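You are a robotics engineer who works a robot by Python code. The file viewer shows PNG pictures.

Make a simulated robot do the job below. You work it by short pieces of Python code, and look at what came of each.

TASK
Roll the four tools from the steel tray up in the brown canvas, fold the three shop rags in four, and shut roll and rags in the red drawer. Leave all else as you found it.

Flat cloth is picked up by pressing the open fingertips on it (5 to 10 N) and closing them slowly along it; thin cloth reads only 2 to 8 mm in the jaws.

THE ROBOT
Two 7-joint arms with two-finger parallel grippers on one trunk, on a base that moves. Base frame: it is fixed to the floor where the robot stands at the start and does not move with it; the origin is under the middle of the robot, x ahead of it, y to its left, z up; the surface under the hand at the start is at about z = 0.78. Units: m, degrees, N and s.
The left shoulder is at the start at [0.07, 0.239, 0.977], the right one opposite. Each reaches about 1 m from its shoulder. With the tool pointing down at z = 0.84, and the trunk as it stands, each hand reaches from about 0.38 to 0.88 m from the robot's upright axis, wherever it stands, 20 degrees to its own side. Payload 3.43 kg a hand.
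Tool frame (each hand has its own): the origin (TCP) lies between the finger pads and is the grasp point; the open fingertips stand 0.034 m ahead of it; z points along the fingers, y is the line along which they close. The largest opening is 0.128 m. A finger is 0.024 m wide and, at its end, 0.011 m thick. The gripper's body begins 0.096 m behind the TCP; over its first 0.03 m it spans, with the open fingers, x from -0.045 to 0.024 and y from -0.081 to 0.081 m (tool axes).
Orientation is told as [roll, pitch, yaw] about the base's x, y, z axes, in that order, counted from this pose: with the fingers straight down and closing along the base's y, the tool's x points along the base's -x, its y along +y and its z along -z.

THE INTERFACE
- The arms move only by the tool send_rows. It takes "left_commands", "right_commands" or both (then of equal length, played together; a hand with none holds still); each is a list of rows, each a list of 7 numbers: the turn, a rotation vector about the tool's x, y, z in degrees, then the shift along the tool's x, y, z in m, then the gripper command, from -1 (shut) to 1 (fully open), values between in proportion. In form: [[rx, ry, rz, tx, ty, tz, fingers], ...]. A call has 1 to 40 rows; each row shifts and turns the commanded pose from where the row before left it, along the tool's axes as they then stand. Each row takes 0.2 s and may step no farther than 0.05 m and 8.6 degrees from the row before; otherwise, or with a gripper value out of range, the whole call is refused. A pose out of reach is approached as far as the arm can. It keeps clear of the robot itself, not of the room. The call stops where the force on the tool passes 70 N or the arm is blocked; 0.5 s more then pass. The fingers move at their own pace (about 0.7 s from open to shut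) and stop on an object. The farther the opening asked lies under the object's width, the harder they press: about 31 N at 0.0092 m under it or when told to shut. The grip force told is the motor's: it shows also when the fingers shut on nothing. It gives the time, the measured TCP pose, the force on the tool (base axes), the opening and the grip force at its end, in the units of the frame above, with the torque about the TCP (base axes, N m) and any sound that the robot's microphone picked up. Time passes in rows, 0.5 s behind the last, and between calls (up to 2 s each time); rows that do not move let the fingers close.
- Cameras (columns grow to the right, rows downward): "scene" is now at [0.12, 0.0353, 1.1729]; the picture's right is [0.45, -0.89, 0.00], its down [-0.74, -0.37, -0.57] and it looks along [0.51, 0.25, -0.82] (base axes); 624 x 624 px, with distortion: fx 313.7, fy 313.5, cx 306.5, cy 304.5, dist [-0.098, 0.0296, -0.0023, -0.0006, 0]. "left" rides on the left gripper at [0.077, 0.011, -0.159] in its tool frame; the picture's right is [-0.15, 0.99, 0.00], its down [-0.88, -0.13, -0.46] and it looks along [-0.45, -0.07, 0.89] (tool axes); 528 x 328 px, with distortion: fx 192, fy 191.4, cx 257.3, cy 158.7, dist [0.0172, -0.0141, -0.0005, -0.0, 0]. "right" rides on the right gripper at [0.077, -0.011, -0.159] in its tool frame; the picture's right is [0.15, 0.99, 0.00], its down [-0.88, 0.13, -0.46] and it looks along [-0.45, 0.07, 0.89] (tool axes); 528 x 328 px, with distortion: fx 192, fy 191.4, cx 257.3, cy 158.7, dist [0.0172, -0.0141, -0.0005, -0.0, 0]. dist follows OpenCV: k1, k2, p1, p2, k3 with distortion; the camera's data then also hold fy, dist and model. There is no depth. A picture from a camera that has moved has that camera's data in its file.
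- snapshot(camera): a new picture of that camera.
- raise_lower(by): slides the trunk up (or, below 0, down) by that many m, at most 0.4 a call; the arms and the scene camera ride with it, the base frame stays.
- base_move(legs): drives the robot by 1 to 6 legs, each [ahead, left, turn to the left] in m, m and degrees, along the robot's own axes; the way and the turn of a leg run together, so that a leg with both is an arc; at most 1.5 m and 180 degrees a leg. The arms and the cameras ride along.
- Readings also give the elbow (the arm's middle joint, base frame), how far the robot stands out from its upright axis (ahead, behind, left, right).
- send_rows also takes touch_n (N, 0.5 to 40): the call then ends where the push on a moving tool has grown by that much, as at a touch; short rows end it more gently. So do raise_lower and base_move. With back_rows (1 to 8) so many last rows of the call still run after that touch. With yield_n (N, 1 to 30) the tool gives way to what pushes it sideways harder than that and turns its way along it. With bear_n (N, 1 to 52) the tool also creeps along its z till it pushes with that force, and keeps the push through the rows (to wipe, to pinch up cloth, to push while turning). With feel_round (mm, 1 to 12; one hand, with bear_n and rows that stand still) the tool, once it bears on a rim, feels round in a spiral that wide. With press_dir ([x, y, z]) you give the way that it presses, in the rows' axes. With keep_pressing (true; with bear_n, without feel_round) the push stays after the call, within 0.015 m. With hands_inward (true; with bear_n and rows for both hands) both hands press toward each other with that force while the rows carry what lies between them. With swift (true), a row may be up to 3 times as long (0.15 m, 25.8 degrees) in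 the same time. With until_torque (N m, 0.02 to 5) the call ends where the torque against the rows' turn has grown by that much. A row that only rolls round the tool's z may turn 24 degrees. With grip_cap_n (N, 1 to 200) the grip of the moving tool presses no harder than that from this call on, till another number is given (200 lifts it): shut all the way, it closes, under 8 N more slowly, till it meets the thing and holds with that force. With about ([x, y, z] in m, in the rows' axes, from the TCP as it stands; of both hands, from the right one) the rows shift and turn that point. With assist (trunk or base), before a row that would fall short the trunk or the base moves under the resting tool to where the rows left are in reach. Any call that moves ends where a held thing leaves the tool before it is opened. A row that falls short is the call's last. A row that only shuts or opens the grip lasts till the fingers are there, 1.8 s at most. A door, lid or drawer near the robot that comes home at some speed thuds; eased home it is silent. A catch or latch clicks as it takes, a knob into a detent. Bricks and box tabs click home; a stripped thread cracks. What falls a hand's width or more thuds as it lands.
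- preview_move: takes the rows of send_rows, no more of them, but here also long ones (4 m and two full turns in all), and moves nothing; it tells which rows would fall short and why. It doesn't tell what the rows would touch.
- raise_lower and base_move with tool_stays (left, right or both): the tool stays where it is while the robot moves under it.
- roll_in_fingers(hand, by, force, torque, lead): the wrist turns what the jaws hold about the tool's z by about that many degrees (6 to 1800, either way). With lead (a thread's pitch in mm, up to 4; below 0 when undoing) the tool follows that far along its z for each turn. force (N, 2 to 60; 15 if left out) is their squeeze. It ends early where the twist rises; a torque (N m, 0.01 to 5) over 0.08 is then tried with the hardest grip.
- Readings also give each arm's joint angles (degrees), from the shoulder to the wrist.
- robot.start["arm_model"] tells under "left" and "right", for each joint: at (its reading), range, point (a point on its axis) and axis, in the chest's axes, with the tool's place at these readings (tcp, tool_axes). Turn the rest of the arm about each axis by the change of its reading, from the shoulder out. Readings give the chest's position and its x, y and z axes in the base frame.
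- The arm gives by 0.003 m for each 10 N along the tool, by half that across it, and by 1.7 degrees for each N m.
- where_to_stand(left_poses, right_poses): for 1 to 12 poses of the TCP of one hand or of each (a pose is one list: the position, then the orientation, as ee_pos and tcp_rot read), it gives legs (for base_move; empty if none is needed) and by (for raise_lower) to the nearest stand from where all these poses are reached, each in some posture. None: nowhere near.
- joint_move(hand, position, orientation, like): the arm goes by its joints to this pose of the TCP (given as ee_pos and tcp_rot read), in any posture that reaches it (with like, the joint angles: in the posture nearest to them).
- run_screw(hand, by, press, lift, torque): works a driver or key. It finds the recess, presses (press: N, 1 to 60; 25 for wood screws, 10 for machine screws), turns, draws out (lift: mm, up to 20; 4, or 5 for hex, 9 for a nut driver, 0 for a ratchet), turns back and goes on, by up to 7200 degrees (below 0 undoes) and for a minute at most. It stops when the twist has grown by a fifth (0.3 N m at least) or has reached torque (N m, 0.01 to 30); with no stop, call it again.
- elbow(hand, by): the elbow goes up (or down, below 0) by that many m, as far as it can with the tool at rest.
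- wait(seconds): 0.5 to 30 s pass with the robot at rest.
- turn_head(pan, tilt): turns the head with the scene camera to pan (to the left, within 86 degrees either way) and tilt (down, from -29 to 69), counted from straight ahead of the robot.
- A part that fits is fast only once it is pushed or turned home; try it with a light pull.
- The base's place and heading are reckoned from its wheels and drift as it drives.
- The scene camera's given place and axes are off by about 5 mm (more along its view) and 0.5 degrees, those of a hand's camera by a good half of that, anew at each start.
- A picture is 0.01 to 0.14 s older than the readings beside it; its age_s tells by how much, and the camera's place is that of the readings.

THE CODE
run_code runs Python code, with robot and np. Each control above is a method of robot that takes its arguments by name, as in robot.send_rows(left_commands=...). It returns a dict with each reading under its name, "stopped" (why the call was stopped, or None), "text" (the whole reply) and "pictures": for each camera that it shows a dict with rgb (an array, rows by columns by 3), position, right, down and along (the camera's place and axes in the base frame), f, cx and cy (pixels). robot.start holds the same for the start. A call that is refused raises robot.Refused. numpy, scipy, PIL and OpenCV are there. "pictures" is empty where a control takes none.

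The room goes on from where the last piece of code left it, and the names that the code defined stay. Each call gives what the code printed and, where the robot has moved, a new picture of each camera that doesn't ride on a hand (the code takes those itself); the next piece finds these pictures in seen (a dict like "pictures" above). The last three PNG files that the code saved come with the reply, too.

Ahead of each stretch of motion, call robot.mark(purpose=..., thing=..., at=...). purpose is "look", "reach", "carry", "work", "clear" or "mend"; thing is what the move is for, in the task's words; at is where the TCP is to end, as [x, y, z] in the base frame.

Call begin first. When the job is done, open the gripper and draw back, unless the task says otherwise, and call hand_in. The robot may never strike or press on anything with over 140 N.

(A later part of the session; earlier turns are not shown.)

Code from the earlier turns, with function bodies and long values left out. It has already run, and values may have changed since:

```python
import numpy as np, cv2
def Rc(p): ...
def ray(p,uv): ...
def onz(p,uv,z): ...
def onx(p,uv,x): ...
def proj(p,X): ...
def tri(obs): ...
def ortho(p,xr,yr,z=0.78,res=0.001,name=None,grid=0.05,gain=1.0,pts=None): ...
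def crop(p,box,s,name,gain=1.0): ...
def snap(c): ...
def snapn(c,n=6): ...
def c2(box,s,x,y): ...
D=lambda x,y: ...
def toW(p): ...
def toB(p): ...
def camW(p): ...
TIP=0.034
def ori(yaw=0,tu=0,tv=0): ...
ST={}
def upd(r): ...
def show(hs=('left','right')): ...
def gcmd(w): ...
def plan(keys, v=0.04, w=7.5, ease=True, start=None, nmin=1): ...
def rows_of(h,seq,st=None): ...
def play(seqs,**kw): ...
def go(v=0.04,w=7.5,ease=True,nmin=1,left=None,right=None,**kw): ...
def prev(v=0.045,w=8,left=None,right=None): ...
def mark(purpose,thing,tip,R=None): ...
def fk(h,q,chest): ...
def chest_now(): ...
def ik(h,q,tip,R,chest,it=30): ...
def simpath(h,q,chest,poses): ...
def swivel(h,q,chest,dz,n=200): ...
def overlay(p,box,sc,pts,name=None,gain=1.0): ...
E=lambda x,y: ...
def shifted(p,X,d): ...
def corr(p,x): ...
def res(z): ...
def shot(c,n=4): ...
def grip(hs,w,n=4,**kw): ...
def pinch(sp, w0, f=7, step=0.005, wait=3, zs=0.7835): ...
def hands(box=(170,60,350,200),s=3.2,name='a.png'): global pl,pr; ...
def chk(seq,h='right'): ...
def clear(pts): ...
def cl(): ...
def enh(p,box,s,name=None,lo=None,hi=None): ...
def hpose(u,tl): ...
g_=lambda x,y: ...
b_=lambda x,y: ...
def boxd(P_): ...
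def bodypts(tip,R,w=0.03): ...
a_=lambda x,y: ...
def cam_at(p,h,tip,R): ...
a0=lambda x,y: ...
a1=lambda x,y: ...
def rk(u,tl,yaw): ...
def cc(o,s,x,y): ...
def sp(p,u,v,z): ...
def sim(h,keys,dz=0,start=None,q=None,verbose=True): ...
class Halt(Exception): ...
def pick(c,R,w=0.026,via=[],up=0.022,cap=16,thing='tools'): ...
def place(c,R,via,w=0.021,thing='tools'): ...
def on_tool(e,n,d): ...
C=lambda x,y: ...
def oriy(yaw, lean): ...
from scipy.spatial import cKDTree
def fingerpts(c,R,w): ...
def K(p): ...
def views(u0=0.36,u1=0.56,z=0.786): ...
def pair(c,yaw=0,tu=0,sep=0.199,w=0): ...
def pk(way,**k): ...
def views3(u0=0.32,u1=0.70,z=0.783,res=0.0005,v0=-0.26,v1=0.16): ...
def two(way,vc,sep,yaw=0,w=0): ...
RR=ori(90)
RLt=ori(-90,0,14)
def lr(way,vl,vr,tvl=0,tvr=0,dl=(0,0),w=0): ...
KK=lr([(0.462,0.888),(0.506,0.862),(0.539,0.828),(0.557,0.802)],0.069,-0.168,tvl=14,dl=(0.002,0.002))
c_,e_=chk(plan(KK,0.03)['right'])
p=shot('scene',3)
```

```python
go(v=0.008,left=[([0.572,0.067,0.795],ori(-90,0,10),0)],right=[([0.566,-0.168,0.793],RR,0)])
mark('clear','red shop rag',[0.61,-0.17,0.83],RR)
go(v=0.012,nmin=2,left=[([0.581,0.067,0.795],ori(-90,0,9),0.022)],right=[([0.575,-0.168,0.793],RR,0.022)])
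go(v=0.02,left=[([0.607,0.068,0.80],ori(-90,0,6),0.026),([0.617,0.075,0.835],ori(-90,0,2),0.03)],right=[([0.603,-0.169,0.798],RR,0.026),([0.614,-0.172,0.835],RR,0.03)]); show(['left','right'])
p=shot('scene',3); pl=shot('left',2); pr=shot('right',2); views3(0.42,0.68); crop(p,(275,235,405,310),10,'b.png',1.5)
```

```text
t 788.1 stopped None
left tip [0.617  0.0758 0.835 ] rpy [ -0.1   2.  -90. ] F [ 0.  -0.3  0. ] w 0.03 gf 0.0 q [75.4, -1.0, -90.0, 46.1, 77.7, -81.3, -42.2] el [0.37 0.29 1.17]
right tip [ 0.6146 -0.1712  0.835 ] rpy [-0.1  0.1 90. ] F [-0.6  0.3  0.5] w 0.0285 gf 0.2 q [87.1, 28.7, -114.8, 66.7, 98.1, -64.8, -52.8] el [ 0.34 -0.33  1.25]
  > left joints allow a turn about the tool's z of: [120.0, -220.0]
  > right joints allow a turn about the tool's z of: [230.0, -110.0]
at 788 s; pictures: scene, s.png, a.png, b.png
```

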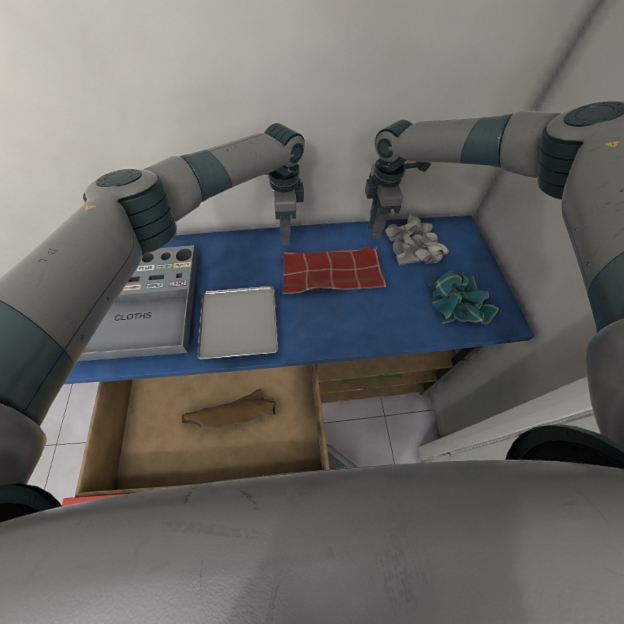

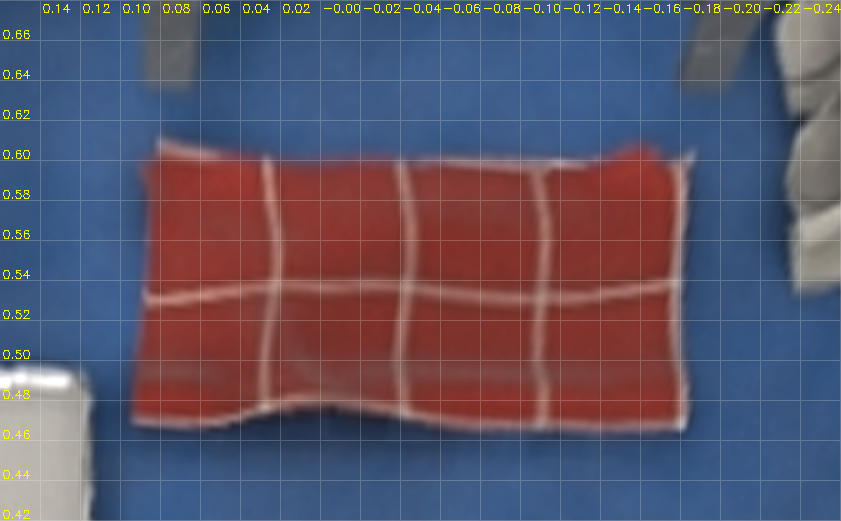

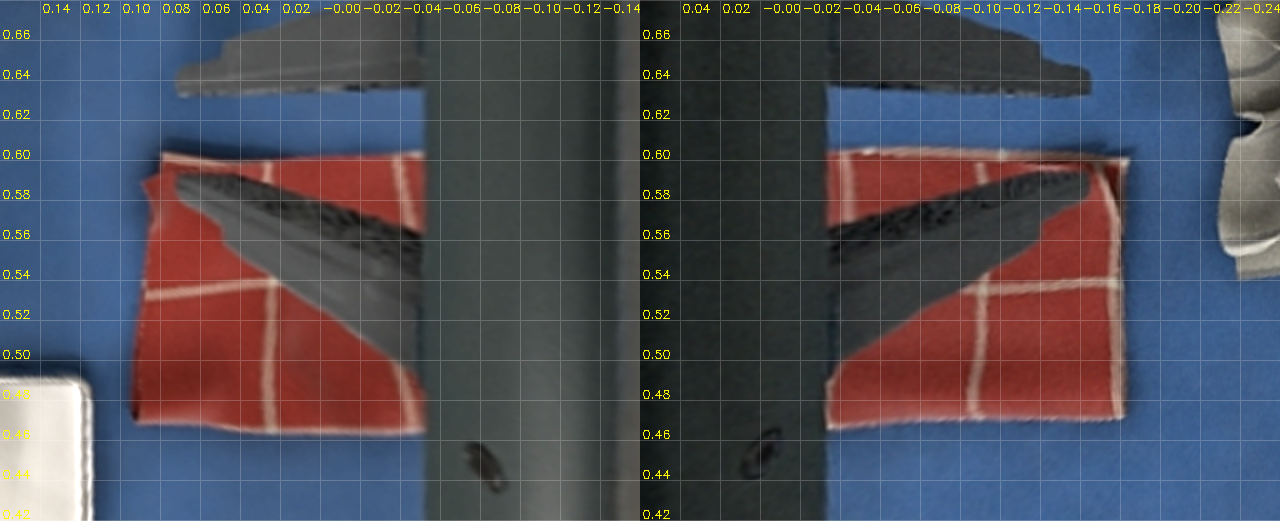

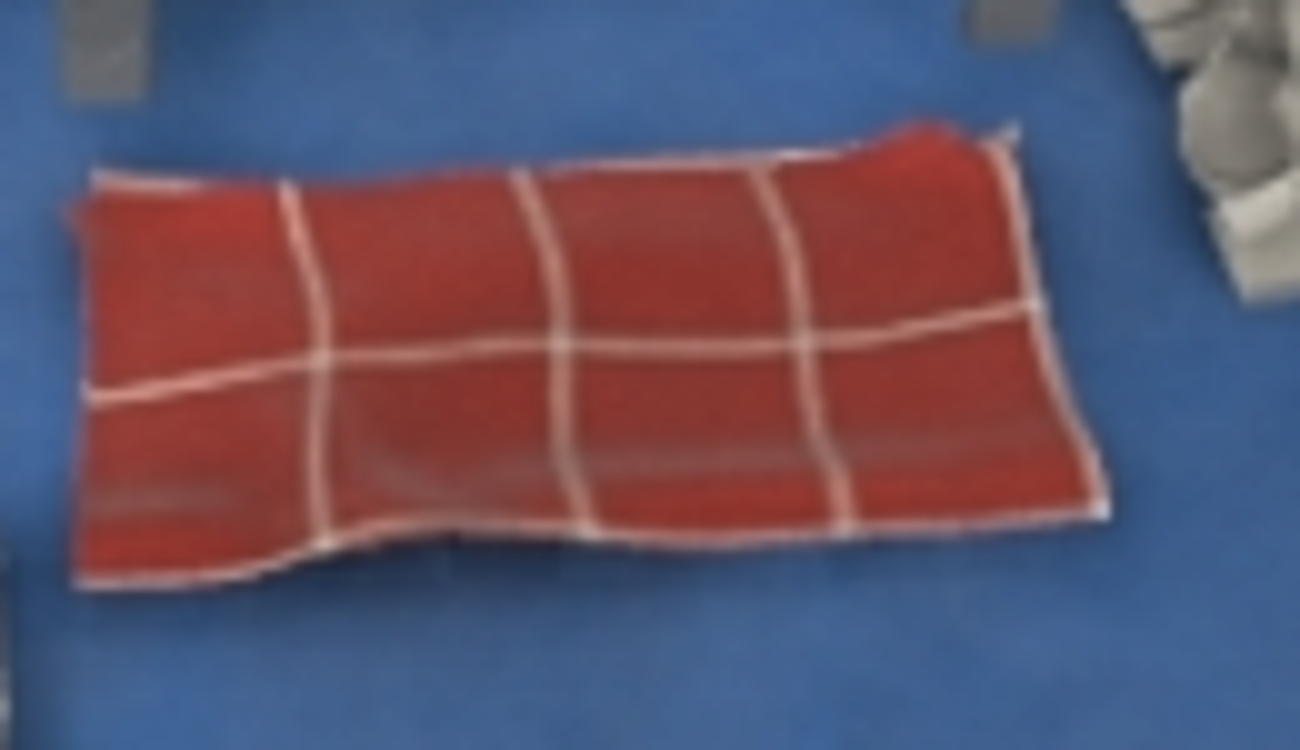

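```python
Rr=ori(180); cR=(0.534,-0.155)
KK=dict(left=[([0.60,0.16,0.90],ori(-90),0.04),([0.52,0.36,0.95],ori(-80),0.04)],right=[([0.575,-0.163,0.84],ori(135),0.044),([*cR,0.81],Rr,0.044)])
s=plan(KK,0.045,8.4); c_,e_=chk(s['right']); print(max(bodypts(a,b,0.03)[:,0].max() for h in s for a,b,_ in s[h])); assert c_>0.02
mark('reach','red shop rag',[*cR,0.785],Rr)
go(v=0.045,w=8.2,**KK)
pinch({'right':(cR,Rr,0)},0.044,f=8,step=0.0055,wait=3,zs=0.7855)
go(v=0.012,right=[([0.534,-0.155,0.791],Rr,0),([0.534,-0.148,0.825],Rr,0)]); show(['left','right'])
p=shot('scene',3); pr=shot('right',3); crop(p,(275,225,415,310),9,'s.png',1.4); crop(pr,(150,40,380,220),5,'a.png',1.4)
```

```text
right clear 0.049 err 0.000 [  86.   34. -117.   85.   89.  -61. -128.]
0.6980876705390301
t 802.2 stopped None
right tip [ 0.5349 -0.155   0.7825] rpy [   0.     0.2 -179.9] F [ 0.5 -1.2  7.6] w 0.0061 gf 4.1 q [83.9, 33.7, -116.5, 83.3, 87.6, -59.5, -128.3] el [ 0.32 -0.36  1.23]
  > right joints allow a turn about the tool's z of: [300.0, -40.0]
t 803.8 stopped None
left tip [0.5202 0.3608 0.9495] rpy [  0.2  -0.3 -80.2] F [ 0.1 -0.2  0.3] w 0.041 gf 0.0 q [82.0, 43.9, -86.7, 95.6, 83.8, -87.8, -28.9] el [0.28 0.6  1.24]
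right tip [ 0.5336 -0.1476  0.8215] rpy [   0.     0.1 -179.9] F [-0.3  0.3  0.5] w 0.0023 gf 30.8 q [87.0, 34.8, -115.1, 86.9, 88.5, -62.9, -126.7] el [ 0.32 -0.37  1.25]
  > right joints allow a turn about the tool's z of: [300.0, -40.0]
at 804 s; pictures: scene, s.png, a.png
```

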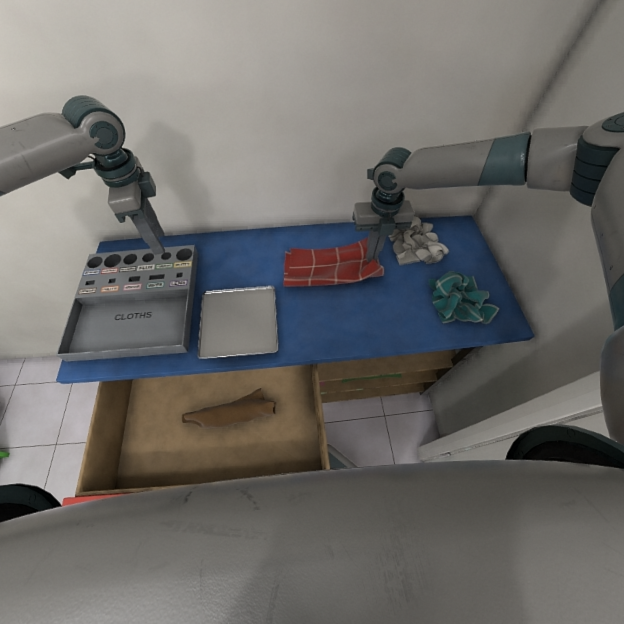

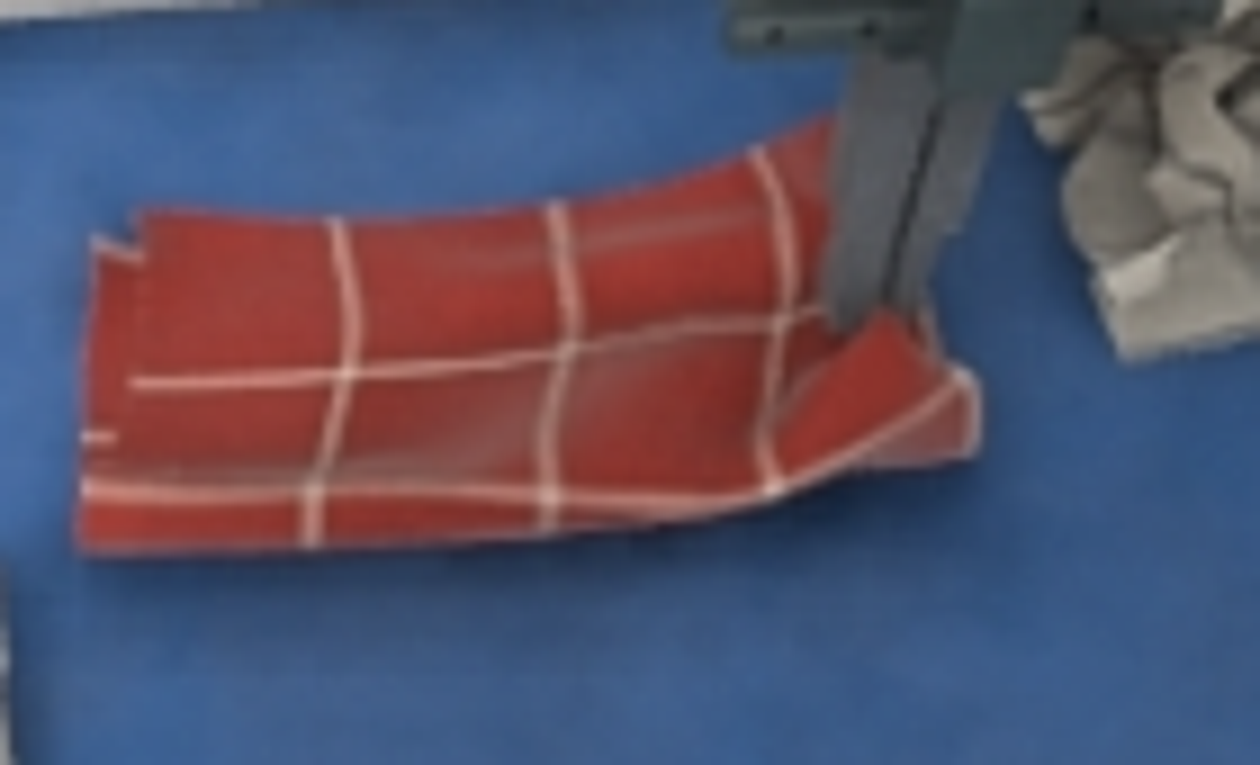

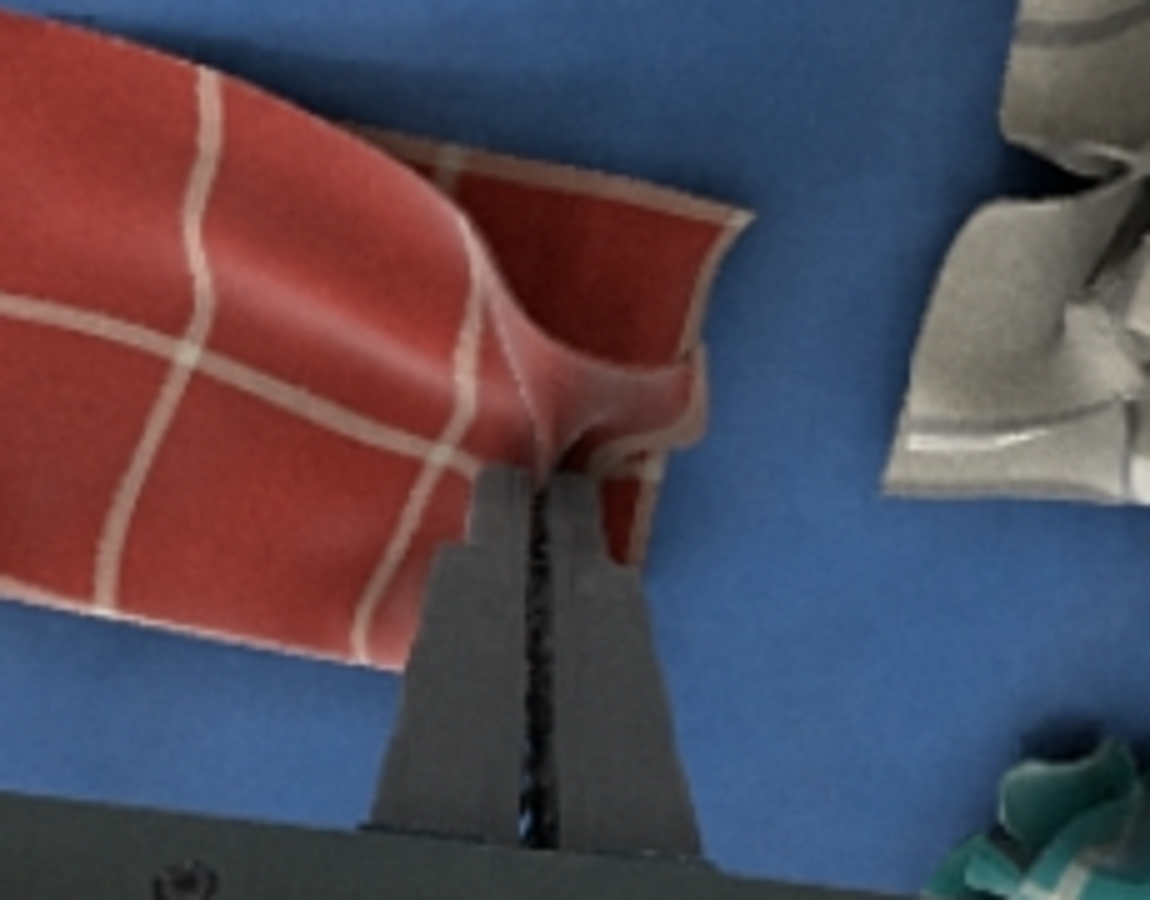

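```python
p=shot('scene',4)
ortho(p,(0.44,0.66),(-0.24,0.14),z=0.784,res=0.0004,grid=0.02,gain=1.4,name='s.png')
ortho(pr,(0.44,0.66),(-0.24,0.14),z=0.784,res=0.0004,grid=0.02,gain=1.4,name='a.png')
```

```text
at 804 s; pictures: s.png, a.png
```

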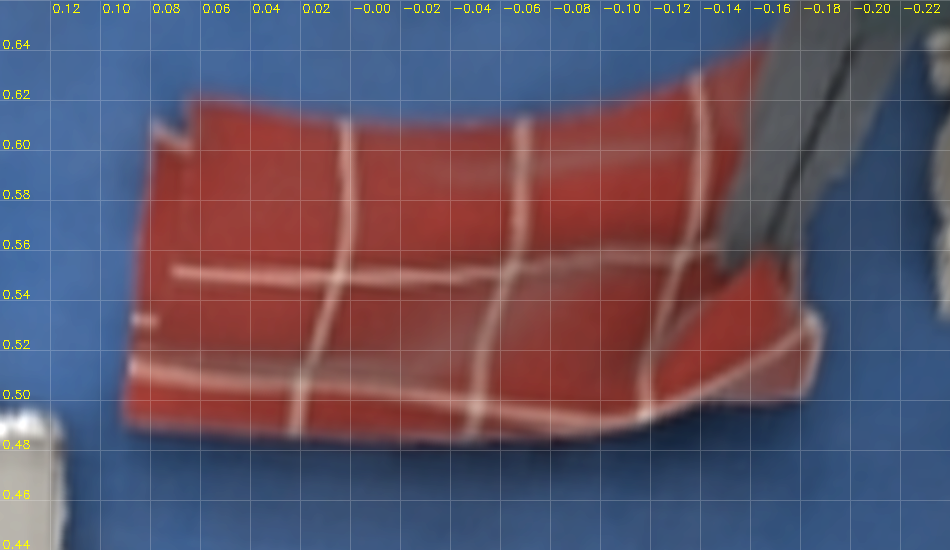

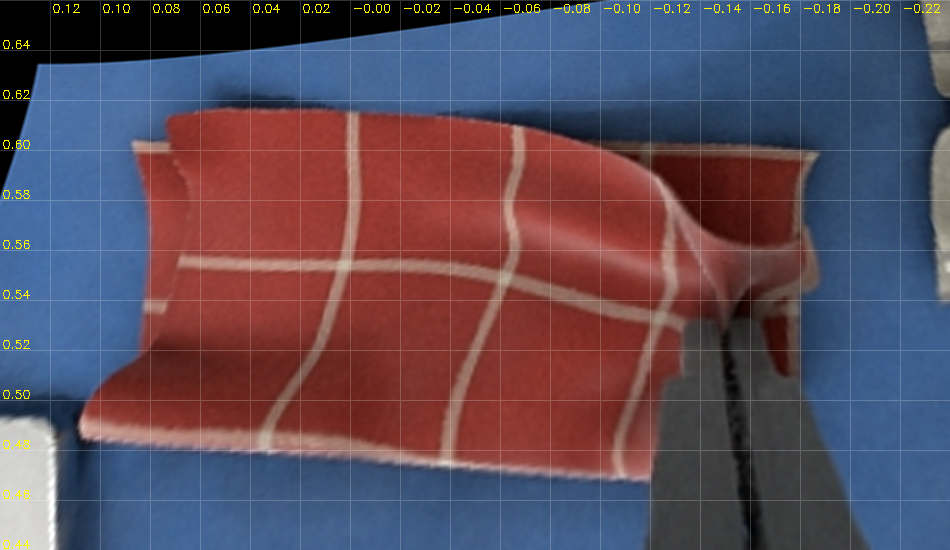

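```python
R0l=ori(0)
KK=dict(left=[([0.545,0.17,0.89],ori(-35),0.02),([0.555,0.052,0.82],R0l,0.012),([0.555,0.050,0.789],R0l,0.012)],right=[(None,None,0),([0.533,-0.138,0.815],None,0),([0.532,-0.136,0.812],None,0)])
s=plan(KK,0.04); print(min(cKDTree(bodypts(a[0],a[1],0.02)).query(bodypts(b[0],b[1],0.005))[0].min() for a,b in zip(s['left'],s['right']))); prev(**KK)
mark('mend','red shop rag',[0.555,0.05,0.784],R0l)
go(v=0.04,**KK); show(['left','right'])
z0=ST['left']['tip'][2]
seq=[(np.array([0.555,0.050,z0]),R0l,0.012)]*4+[(np.array([0.555-0.018*t,0.050+0.011*t,z0]),R0l,0.012) for t in (0.25,0.5,0.75,1,1)]
play({'left':seq},bear_n=3); show(['left'])
p=shot('scene',3); pl=shot('left',3)
ortho(p,(0.44,0.66),(-0.24,0.14),z=0.784,res=0.0004,grid=0.02,gain=1.4,name='s.png')
ortho(pl,(0.44,0.66),(-0.24,0.14),z=0.784,res=0.0004,grid=0.02,gain=1.4,name='a.png')
```

```text
0.025233638671439792
11 rows: every row is in reach
t 808.0 stopped None
left tip [0.5551 0.0502 0.7876] rpy [0.3 0.3 0.2] F [0.1 0.1 0.5] w 0.0137 gf 0.1 q [68.8, 2.3, -87.7, 59.9, 70.8, -80.9, 58.6] el [0.35 0.32 1.13]
right tip [ 0.5313 -0.1365  0.8118] rpy [  -0.1    0.1 -179.9] F [0.2 0.3 1.7] w 0.0023 gf 31.0 q [86.1, 33.5, -115.1, 86.8, 87.6, -62.4, -125.1] el [ 0.33 -0.36  1.24]
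  > left joints allow a turn about the tool's z of: [230.0, -120.0]
  > right joints allow a turn about the tool's z of: [300.0, -40.0]
t 810.2 stopped None
left tip [0.5372 0.0612 0.7827] rpy [-0.1 -0.2  0.1] F [ 1.4 -1.2  3.1] w 0.0122 gf 0.2 q [67.7, 5.8, -87.9, 66.9, 69.3, -80.9, 62.1] el [0.35 0.34 1.12]
  > left joints allow a turn about the tool's z of: [230.0, -140.0]
at 810 s; pictures: scene, s.png, a.png
```

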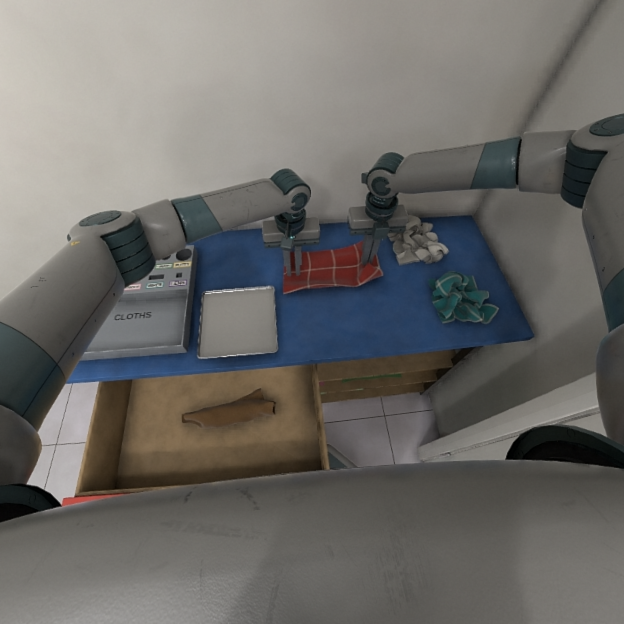

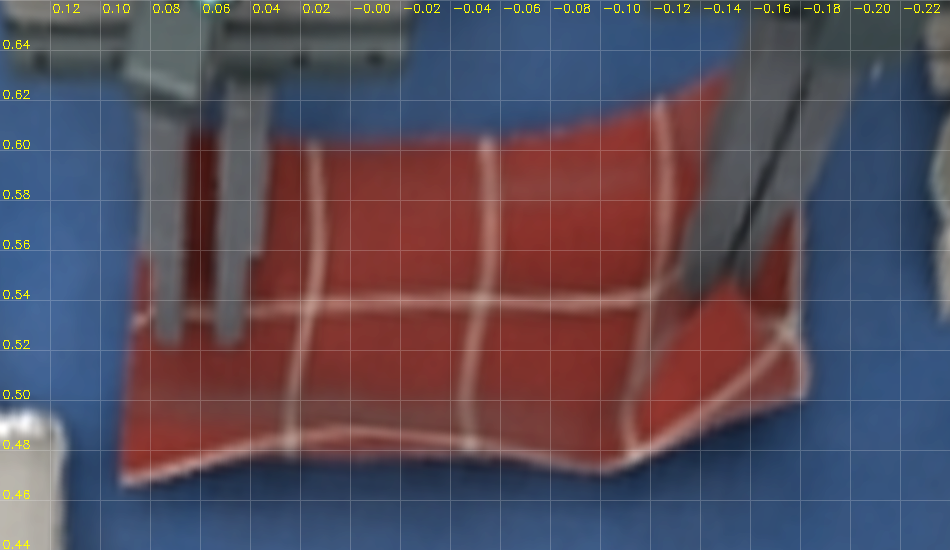

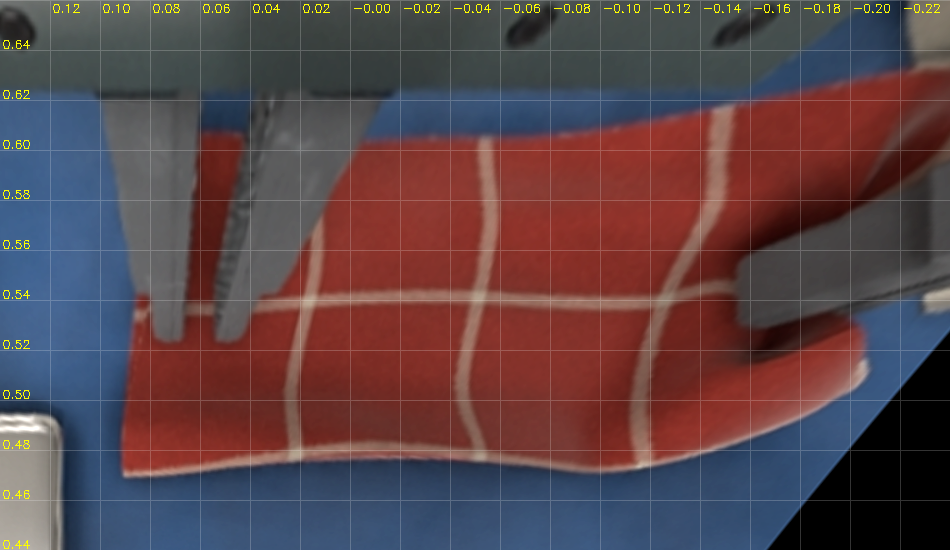

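```python
mark('clear','red shop rag',[0.53,-0.19,0.83],Rr)
go(v=0.012,right=[([0.531,-0.139,0.795],Rr,0)])
go(v=0.012,nmin=2,right=[([0.531,-0.149,0.794],Rr,0.024)])
go(v=0.02,right=[([0.531,-0.185,0.796],Rr,0.028),([0.53,-0.195,0.83],Rr,0.03),([0.53,-0.19,0.87],ori(170),0.035)]); show(['left','right'])
p=shot('scene',3); pl=shot('left',3)
ortho(p,(0.44,0.66),(-0.24,0.14),z=0.784,res=0.0004,grid=0.02,gain=1.4,name='s.png')
ortho(pl,(0.44,0.66),(-0.24,0.14),z=0.784,res=0.0004,grid=0.02,gain=1.4,name='a.png')
```

```text
t 814.3 stopped None
left tip [0.5369 0.0614 0.7827] rpy [-0.1 -0.1  0.1] F [ 0.6 -0.8  3.4] w 0.0122 gf 0.1 q [67.7, 5.8, -87.9, 66.9, 69.3, -81.0, 62.1] el [0.35 0.34 1.12]
right tip [ 0.5294 -0.1898  0.8703] rpy [ -0.2   0.3 169.9] F [ 0.1 -0.3  0.4] w 0.0353 gf 0.0 q [92.1, 40.6, -115.1, 91.1, 90.8, -65.8, -119.5] el [ 0.3  -0.41  1.28]
  > right joints allow a turn about the tool's z of: [290.0, -50.0]
at 814 s; pictures: scene, s.png, a.png
```

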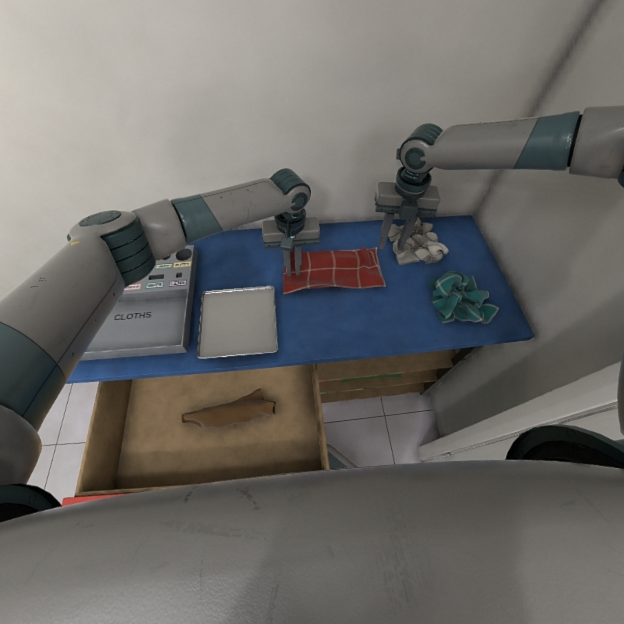

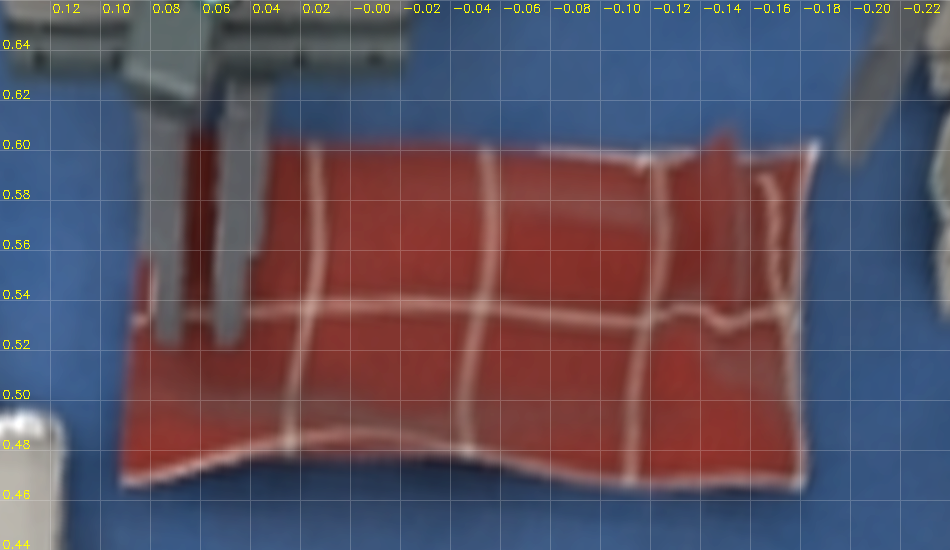

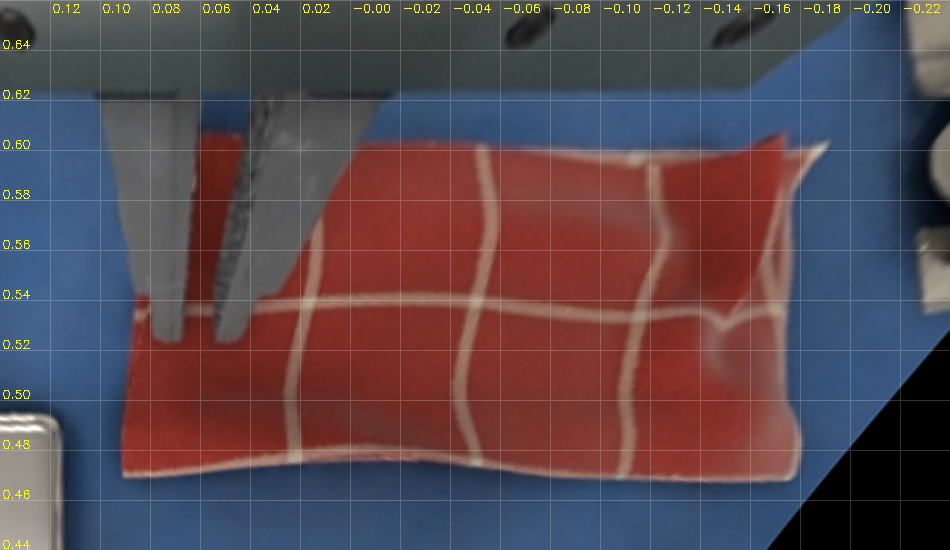

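```python
Rl=ori(0,0,-1.6); cL=(0.536,0.0635)
mark('reach','red shop rag',[*cL,0.783],Rl)
go(v=0.012,left=[([0.537,0.061,0.792],R0l,0.014),([*cL,0.793],Rl,0.042)])
def pinch2(h,c,R,k,w0,f=7,step=0.005,wait=3,zs=0.7845):
    go(v=0.012,**{h:[([c[0],c[1],zs],R,w0)]})
    n=int(np.ceil(w0/step)); ws=[w0]*wait+list(np.linspace(w0,0,n+1)[1:])+[0,0]
    t0=np.array([c[0],c[1],ST[h]['tip'][2]]); y=R[:,1].copy(); y[2]=0
    play({h:[(t0+k*y*(w0-max(w_,0.006))/2,R,w_) for w_ in ws]},bear_n=f); show([h])
pinch2('left',cL,Rl,-1,0.042,f=8)
p=shot('scene',3); pl=shot('left',3); crop(p,(265,235,355,310),11,'s.png',1.4); crop(pl,(170,60,360,200),5,'a.png',1.5)
```

```text
t 819.0 stopped None
left tip [0.5362 0.0469 0.7817] rpy [-1.5  0.1  0. ] F [-0.6  4.   8.4] w 0.0027 gf 30.7 q [67.1, 4.5, -86.8, 65.5, 69.1, -80.4, 61.4] el [0.35 0.33 1.11]
  > left joints allow a turn about the tool's z of: [230.0, -140.0]
at 819 s; pictures: scene, s.png, a.png
```

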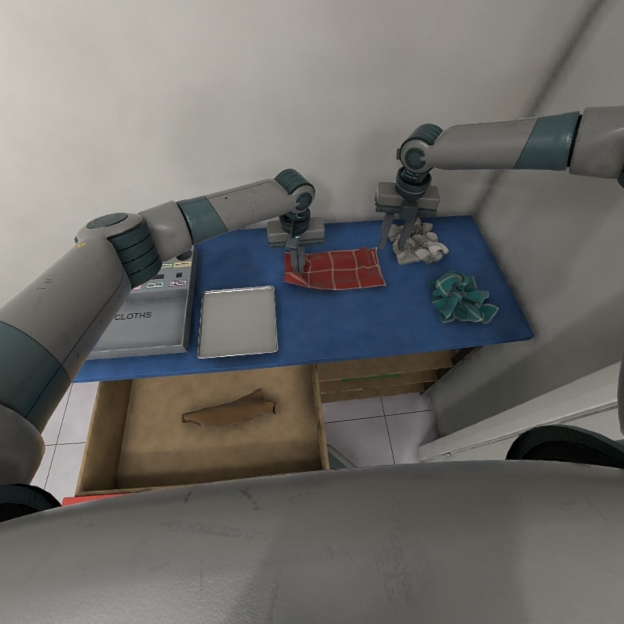

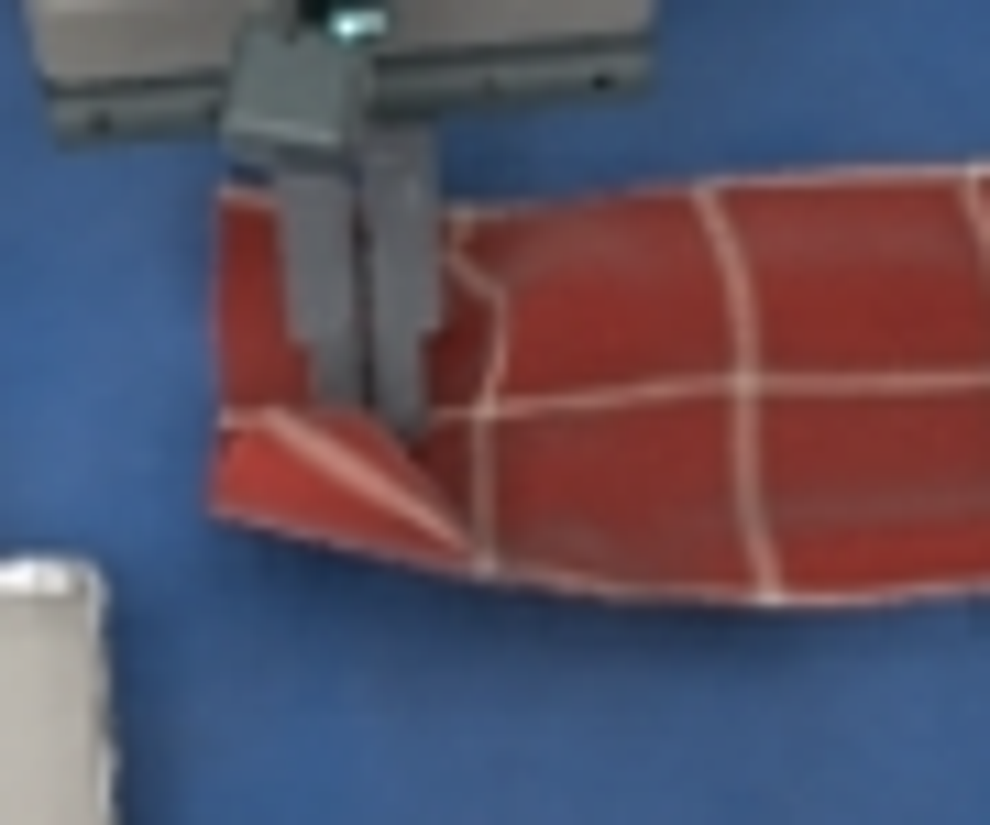

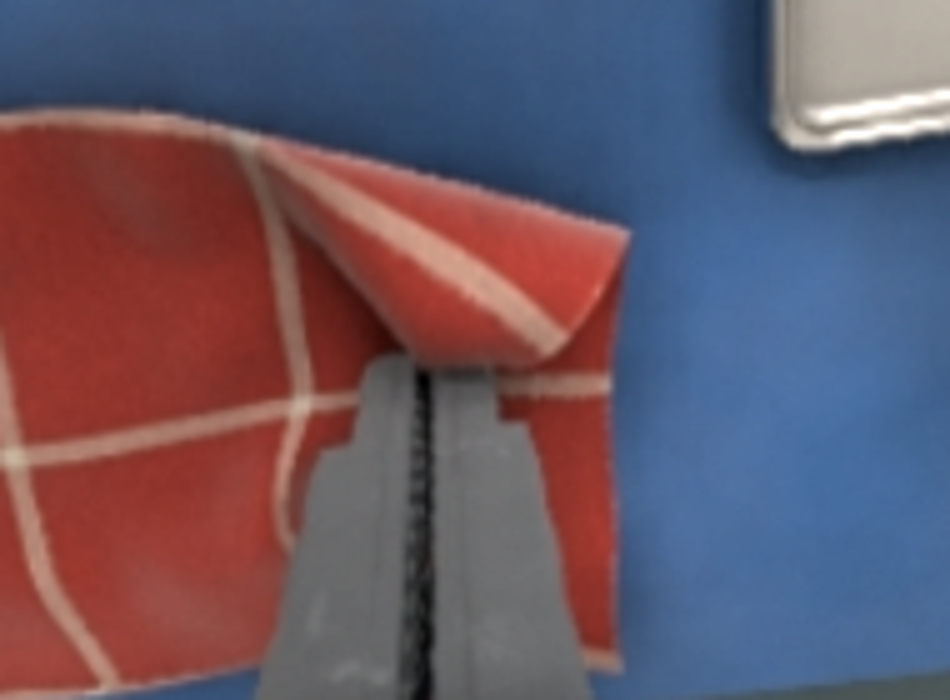

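```python
print([k for k in ST['r']]); print(ST['r']['text'][:1500])
```

```text
['stopped', 'text', 'time_s', 'left_ee_pos', 'left_tcp_rot', 'left_contact_force', 'left_mean force', 'left_torque', 'left_grip_width', 'left_grip_force', 'left_joint angles', 'left_elbow', 'right_ee_pos', 'right_tcp_rot', 'right_contact_force', 'right_mean force', 'right_torque', 'right_grip_width', 'right_grip_force', 'right_joint angles', 'right_elbow', "left joints allow a turn about the tool's z of", 'trunk travel left (down, up)', 'robot x, y, heading', 'stands out', 'chest position', 'chest axes', 'head pan, tilt', 'pictures']
time_s: 819.0
left_ee_pos: [0.5374, -0.032, 0.8157]
left_tcp_rot: [-1.5, 0.1, -8.5]
left_contact_force: [0.0, 4.0, 8.4]
left_mean force: [0.15, 3.66, 7.32]
left_torque: [0.07, -0.14, -0.01]
left_grip_width: 0.0027
left_grip_force: 30.7
left_joint angles: [67.1, 4.5, -86.8, 65.5, 69.1, -80.4, 61.4]
left_elbow: [0.393, 0.277, 1.114]
right_ee_pos: [0.4952, -0.2659, 0.9043]
right_tcp_rot: [-0.2, 0.3, 161.4]
right_contact_force: [-0.1, -0.1, 0.8]
right_mean force: [-0.14, -0.02, 0.71]
right_torque: [0.03, -0.02, -0.01]
right_grip_width: 0.0353
right_grip_force: 0.1
right_joint angles: [92.0, 40.6, -115.0, 91.0, 90.8, -65.8, -119.6]
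right_elbow: [0.237, -0.445, 1.278]
left joints allow a turn about the tool's z of: [230.0, -140.0]
trunk travel left (down, up): [-0.76, 0.18]
robot x, y, heading: [-0.101, 0.1029, -8.3]
stands out: [0.74, 0.3, 0.31, 0.58]
chest position: [-0.0981, 0.1025, 1.2797]
chest axes: [[0.9899, -0.1418, -0.0042], [0.1418, 0.9899, 0.0009], [0.004, -0.0015, 1.0]]
head pan, tilt: [-5.9, 58.1]
at 819 s; pictures: none, as the robot has not moved
```

```python
def cop(h,zero):
    # centre of pressure along the closing axis, from the wrist torque
    r=ST['r']; F=toW(r.get(h+'_mean force',r[h+'_contact_force']))-zero[0]; M=toW(r[h+'_torque'])-zero[1]; R=ST[h]['R']
    Mt=M-np.cross(TIP*R[:,2],F); y=R[:,1]; x=np.cross(y,[0,0,1.])
    return float(Mt@x/max(F[2],0.5)),F.round(1)
def zero_of(h):
    r=ST['r']; return toW(r.get(h+'_mean force',r[h+'_contact_force'])),toW(r[h+'_torque'])
Rl=ori(0,0,-1.6); cL=(0.536,0.059)
mark('mend','red shop rag',[*cL,0.783],Rl)
go(v=0.006,nmin=4,left=[([0.536,0.047,0.790],Rl,0.004),([0.536,0.057,0.797],Rl,0.038)]); show(['left'])
Z=zero_of('left'); print(Z)
p=shot('scene',3); pl=shot('left',3); crop(p,(265,235,355,310),11,'s.png',1.4)
ortho(pl,(0.45,0.62),(-0.04,0.12),z=0.783,res=0.0002,grid=0.02,gain=1.4,name='a.png')
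```

```text
t 820.6 stopped None
left tip [0.5352 0.0558 0.7932] rpy [-1.7 -0.1 -0.1] F [-0.2 -0.1  0. ] w 0.038 gf 0.0 q [67.6, 6.5, -86.2, 68.8, 69.3, -81.4, 62.3] el [0.35 0.35 1.12]
  > left joints allow a turn about the tool's z of: [230.0, -140.0]
(array([-0.183 , -0.1285,  0.    ]), array([ 0.0272, -0.0465, -0.01  ]))
at 821 s; pictures: scene, s.png, a.png
```

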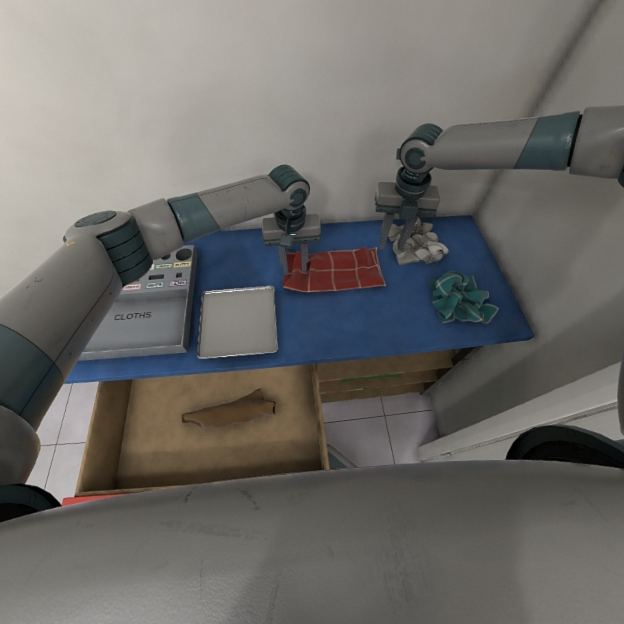

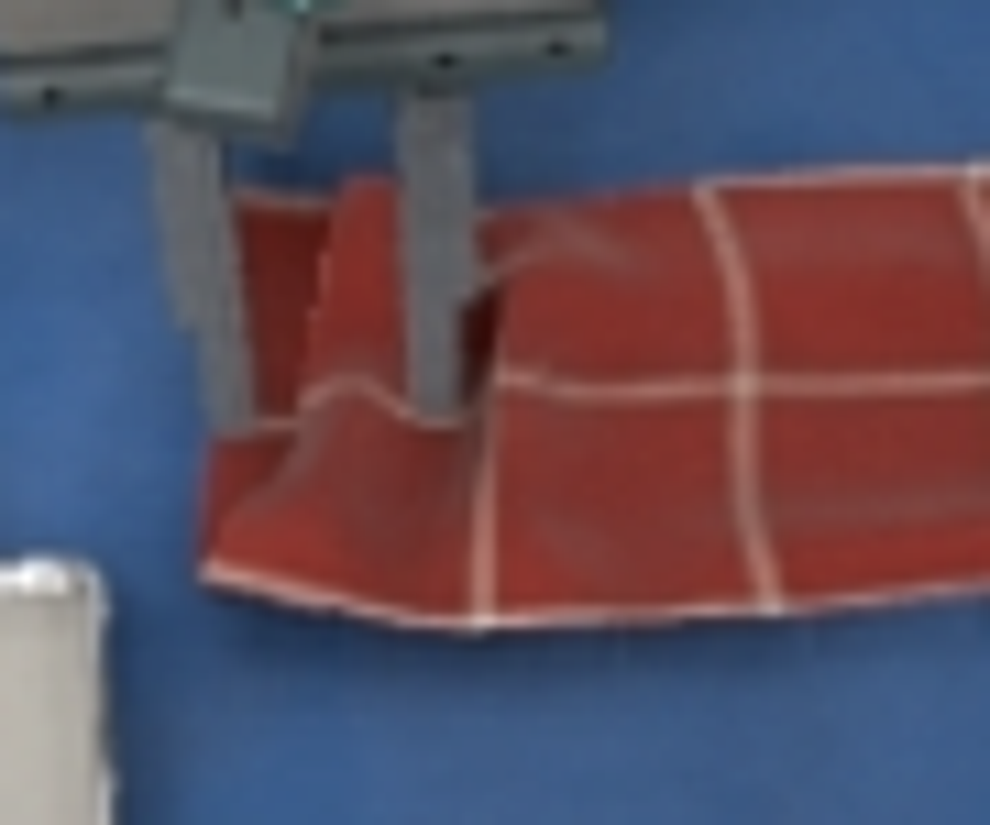

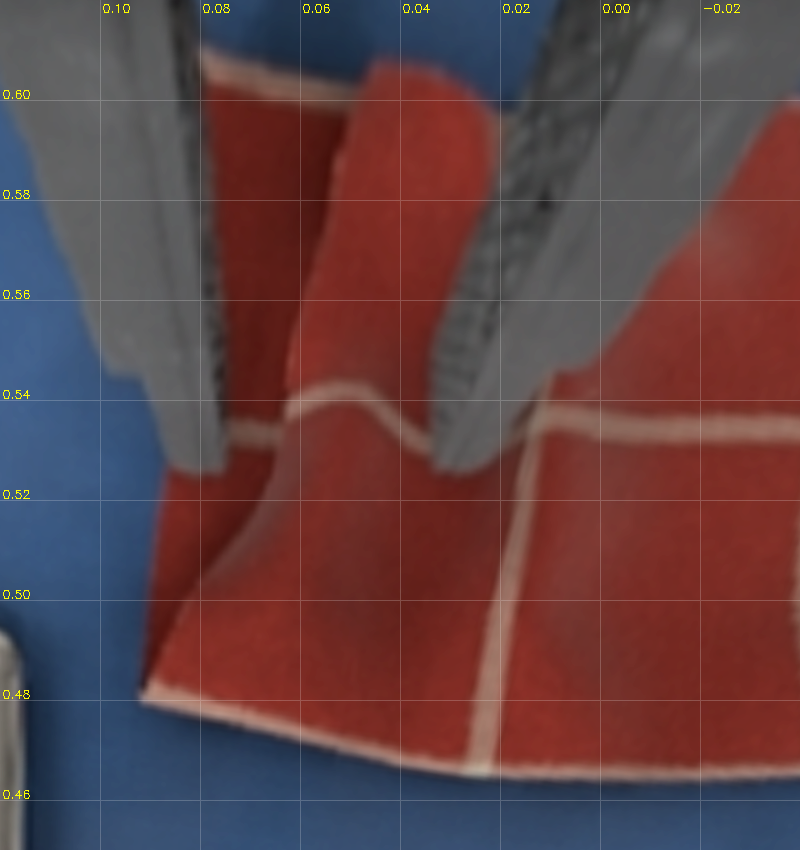

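```python
cL=(0.536,0.056)
go(v=0.008,left=[([*cL,0.7845],Rl,0.038)])
t0=np.array([*cL,ST['left']['tip'][2]])
play({'left':[(t0,Rl,0.038)]*5},bear_n=8); show(['left']); print(cop('left',Z), ST['left']['R'][:,1])
```

```text
t 822.8 stopped None
left tip [0.5364 0.0557 0.782 ] rpy [-1.4 -0.1  0. ] F [-1.5  0.6  8.9] w 0.0384 gf 0.4 q [66.8, 5.7, -86.4, 66.6, 68.7, -80.7, 61.3] el [0.35 0.34 1.11]
  > left joints allow a turn about the tool's z of: [230.0, -140.0]
(0.02365423537054107, array([-1.2,  0.4,  7.8])) [ 0.      0.9997 -0.0244]
at 823 s; pictures: scene
```

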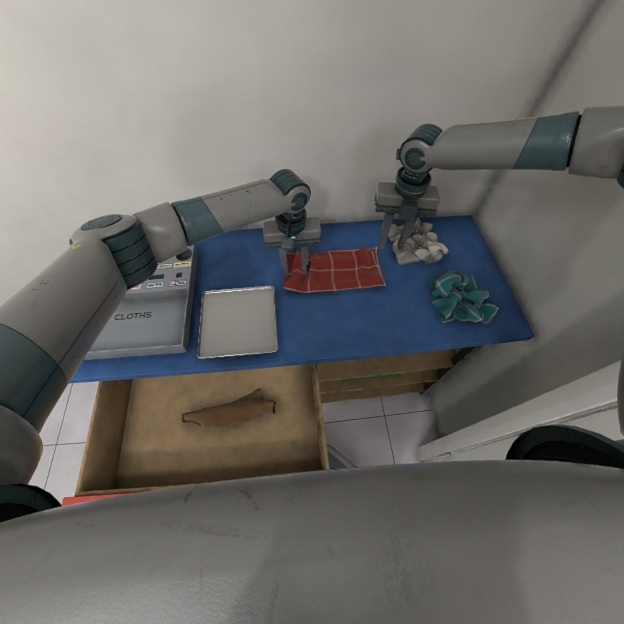

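```python
Rl=ori(0,0,-0.7)
t0=np.array([*cL,ST['left']['tip'][2]])
play({'left':[(t0,Rl,0.038)]*4},bear_n=9); show(['left']); print(cop('left',Z), ST['left']['R'][:,1])
```

```text
t 823.8 stopped None
left tip [0.5363 0.0558 0.7817] rpy [-0.6  0.3 -0. ] F [0.3 0.  9. ] w 0.038 gf 0.0 q [67.0, 5.1, -86.5, 65.8, 68.8, -81.4, 61.2] el [0.35 0.34 1.11]
  > left joints allow a turn about the tool's z of: [230.0, -140.0]
(0.010838577642508734, array([0.5, 0.2, 8. ])) [-0.0001  0.9999 -0.0105]
at 824 s; pictures: scene
```

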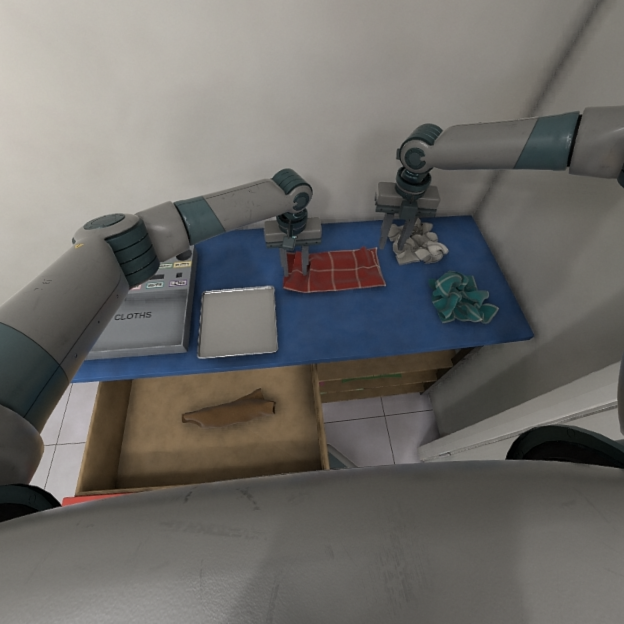

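```python
def closeto(h,R,k,w_from,w_to,f,step=0.005,tail=1):
    n=max(1,int(np.ceil((w_from-w_to)/step))); ws=list(np.linspace(w_from,w_to,n+1)[1:])+[w_to]*tail
    t0=ST[h]['tip'].copy(); y=R[:,1].copy(); y[2]=0
    play({h:[(t0+k*y*(w_from-max(w_,0.006))/2,R,w_) for w_ in ws]},bear_n=f); show([h])
closeto('left',Rl,-1,0.038,0.022,9); print(cop('left',Z))
p=shot('scene',3); pl=shot('left',3); crop(p,(265,235,355,310),11,'s.png',1.4); crop(pl,(170,60,360,200),5,'a.png',1.5)
```

```text
t 825.1 stopped None
left tip [0.5366 0.0509 0.7817] rpy [-0.7 -0.1  0.1] F [-0.1  6.3  9.7] w 0.0224 gf 0.6 q [66.9, 4.6, -86.5, 65.6, 68.3, -81.3, 61.7] el [0.35 0.33 1.11]
  > left joints allow a turn about the tool's z of: [230.0, -140.0]
(-0.0009751771920624457, array([0.1, 6.4, 9.7]))
at 825 s; pictures: scene, s.png, a.png
```

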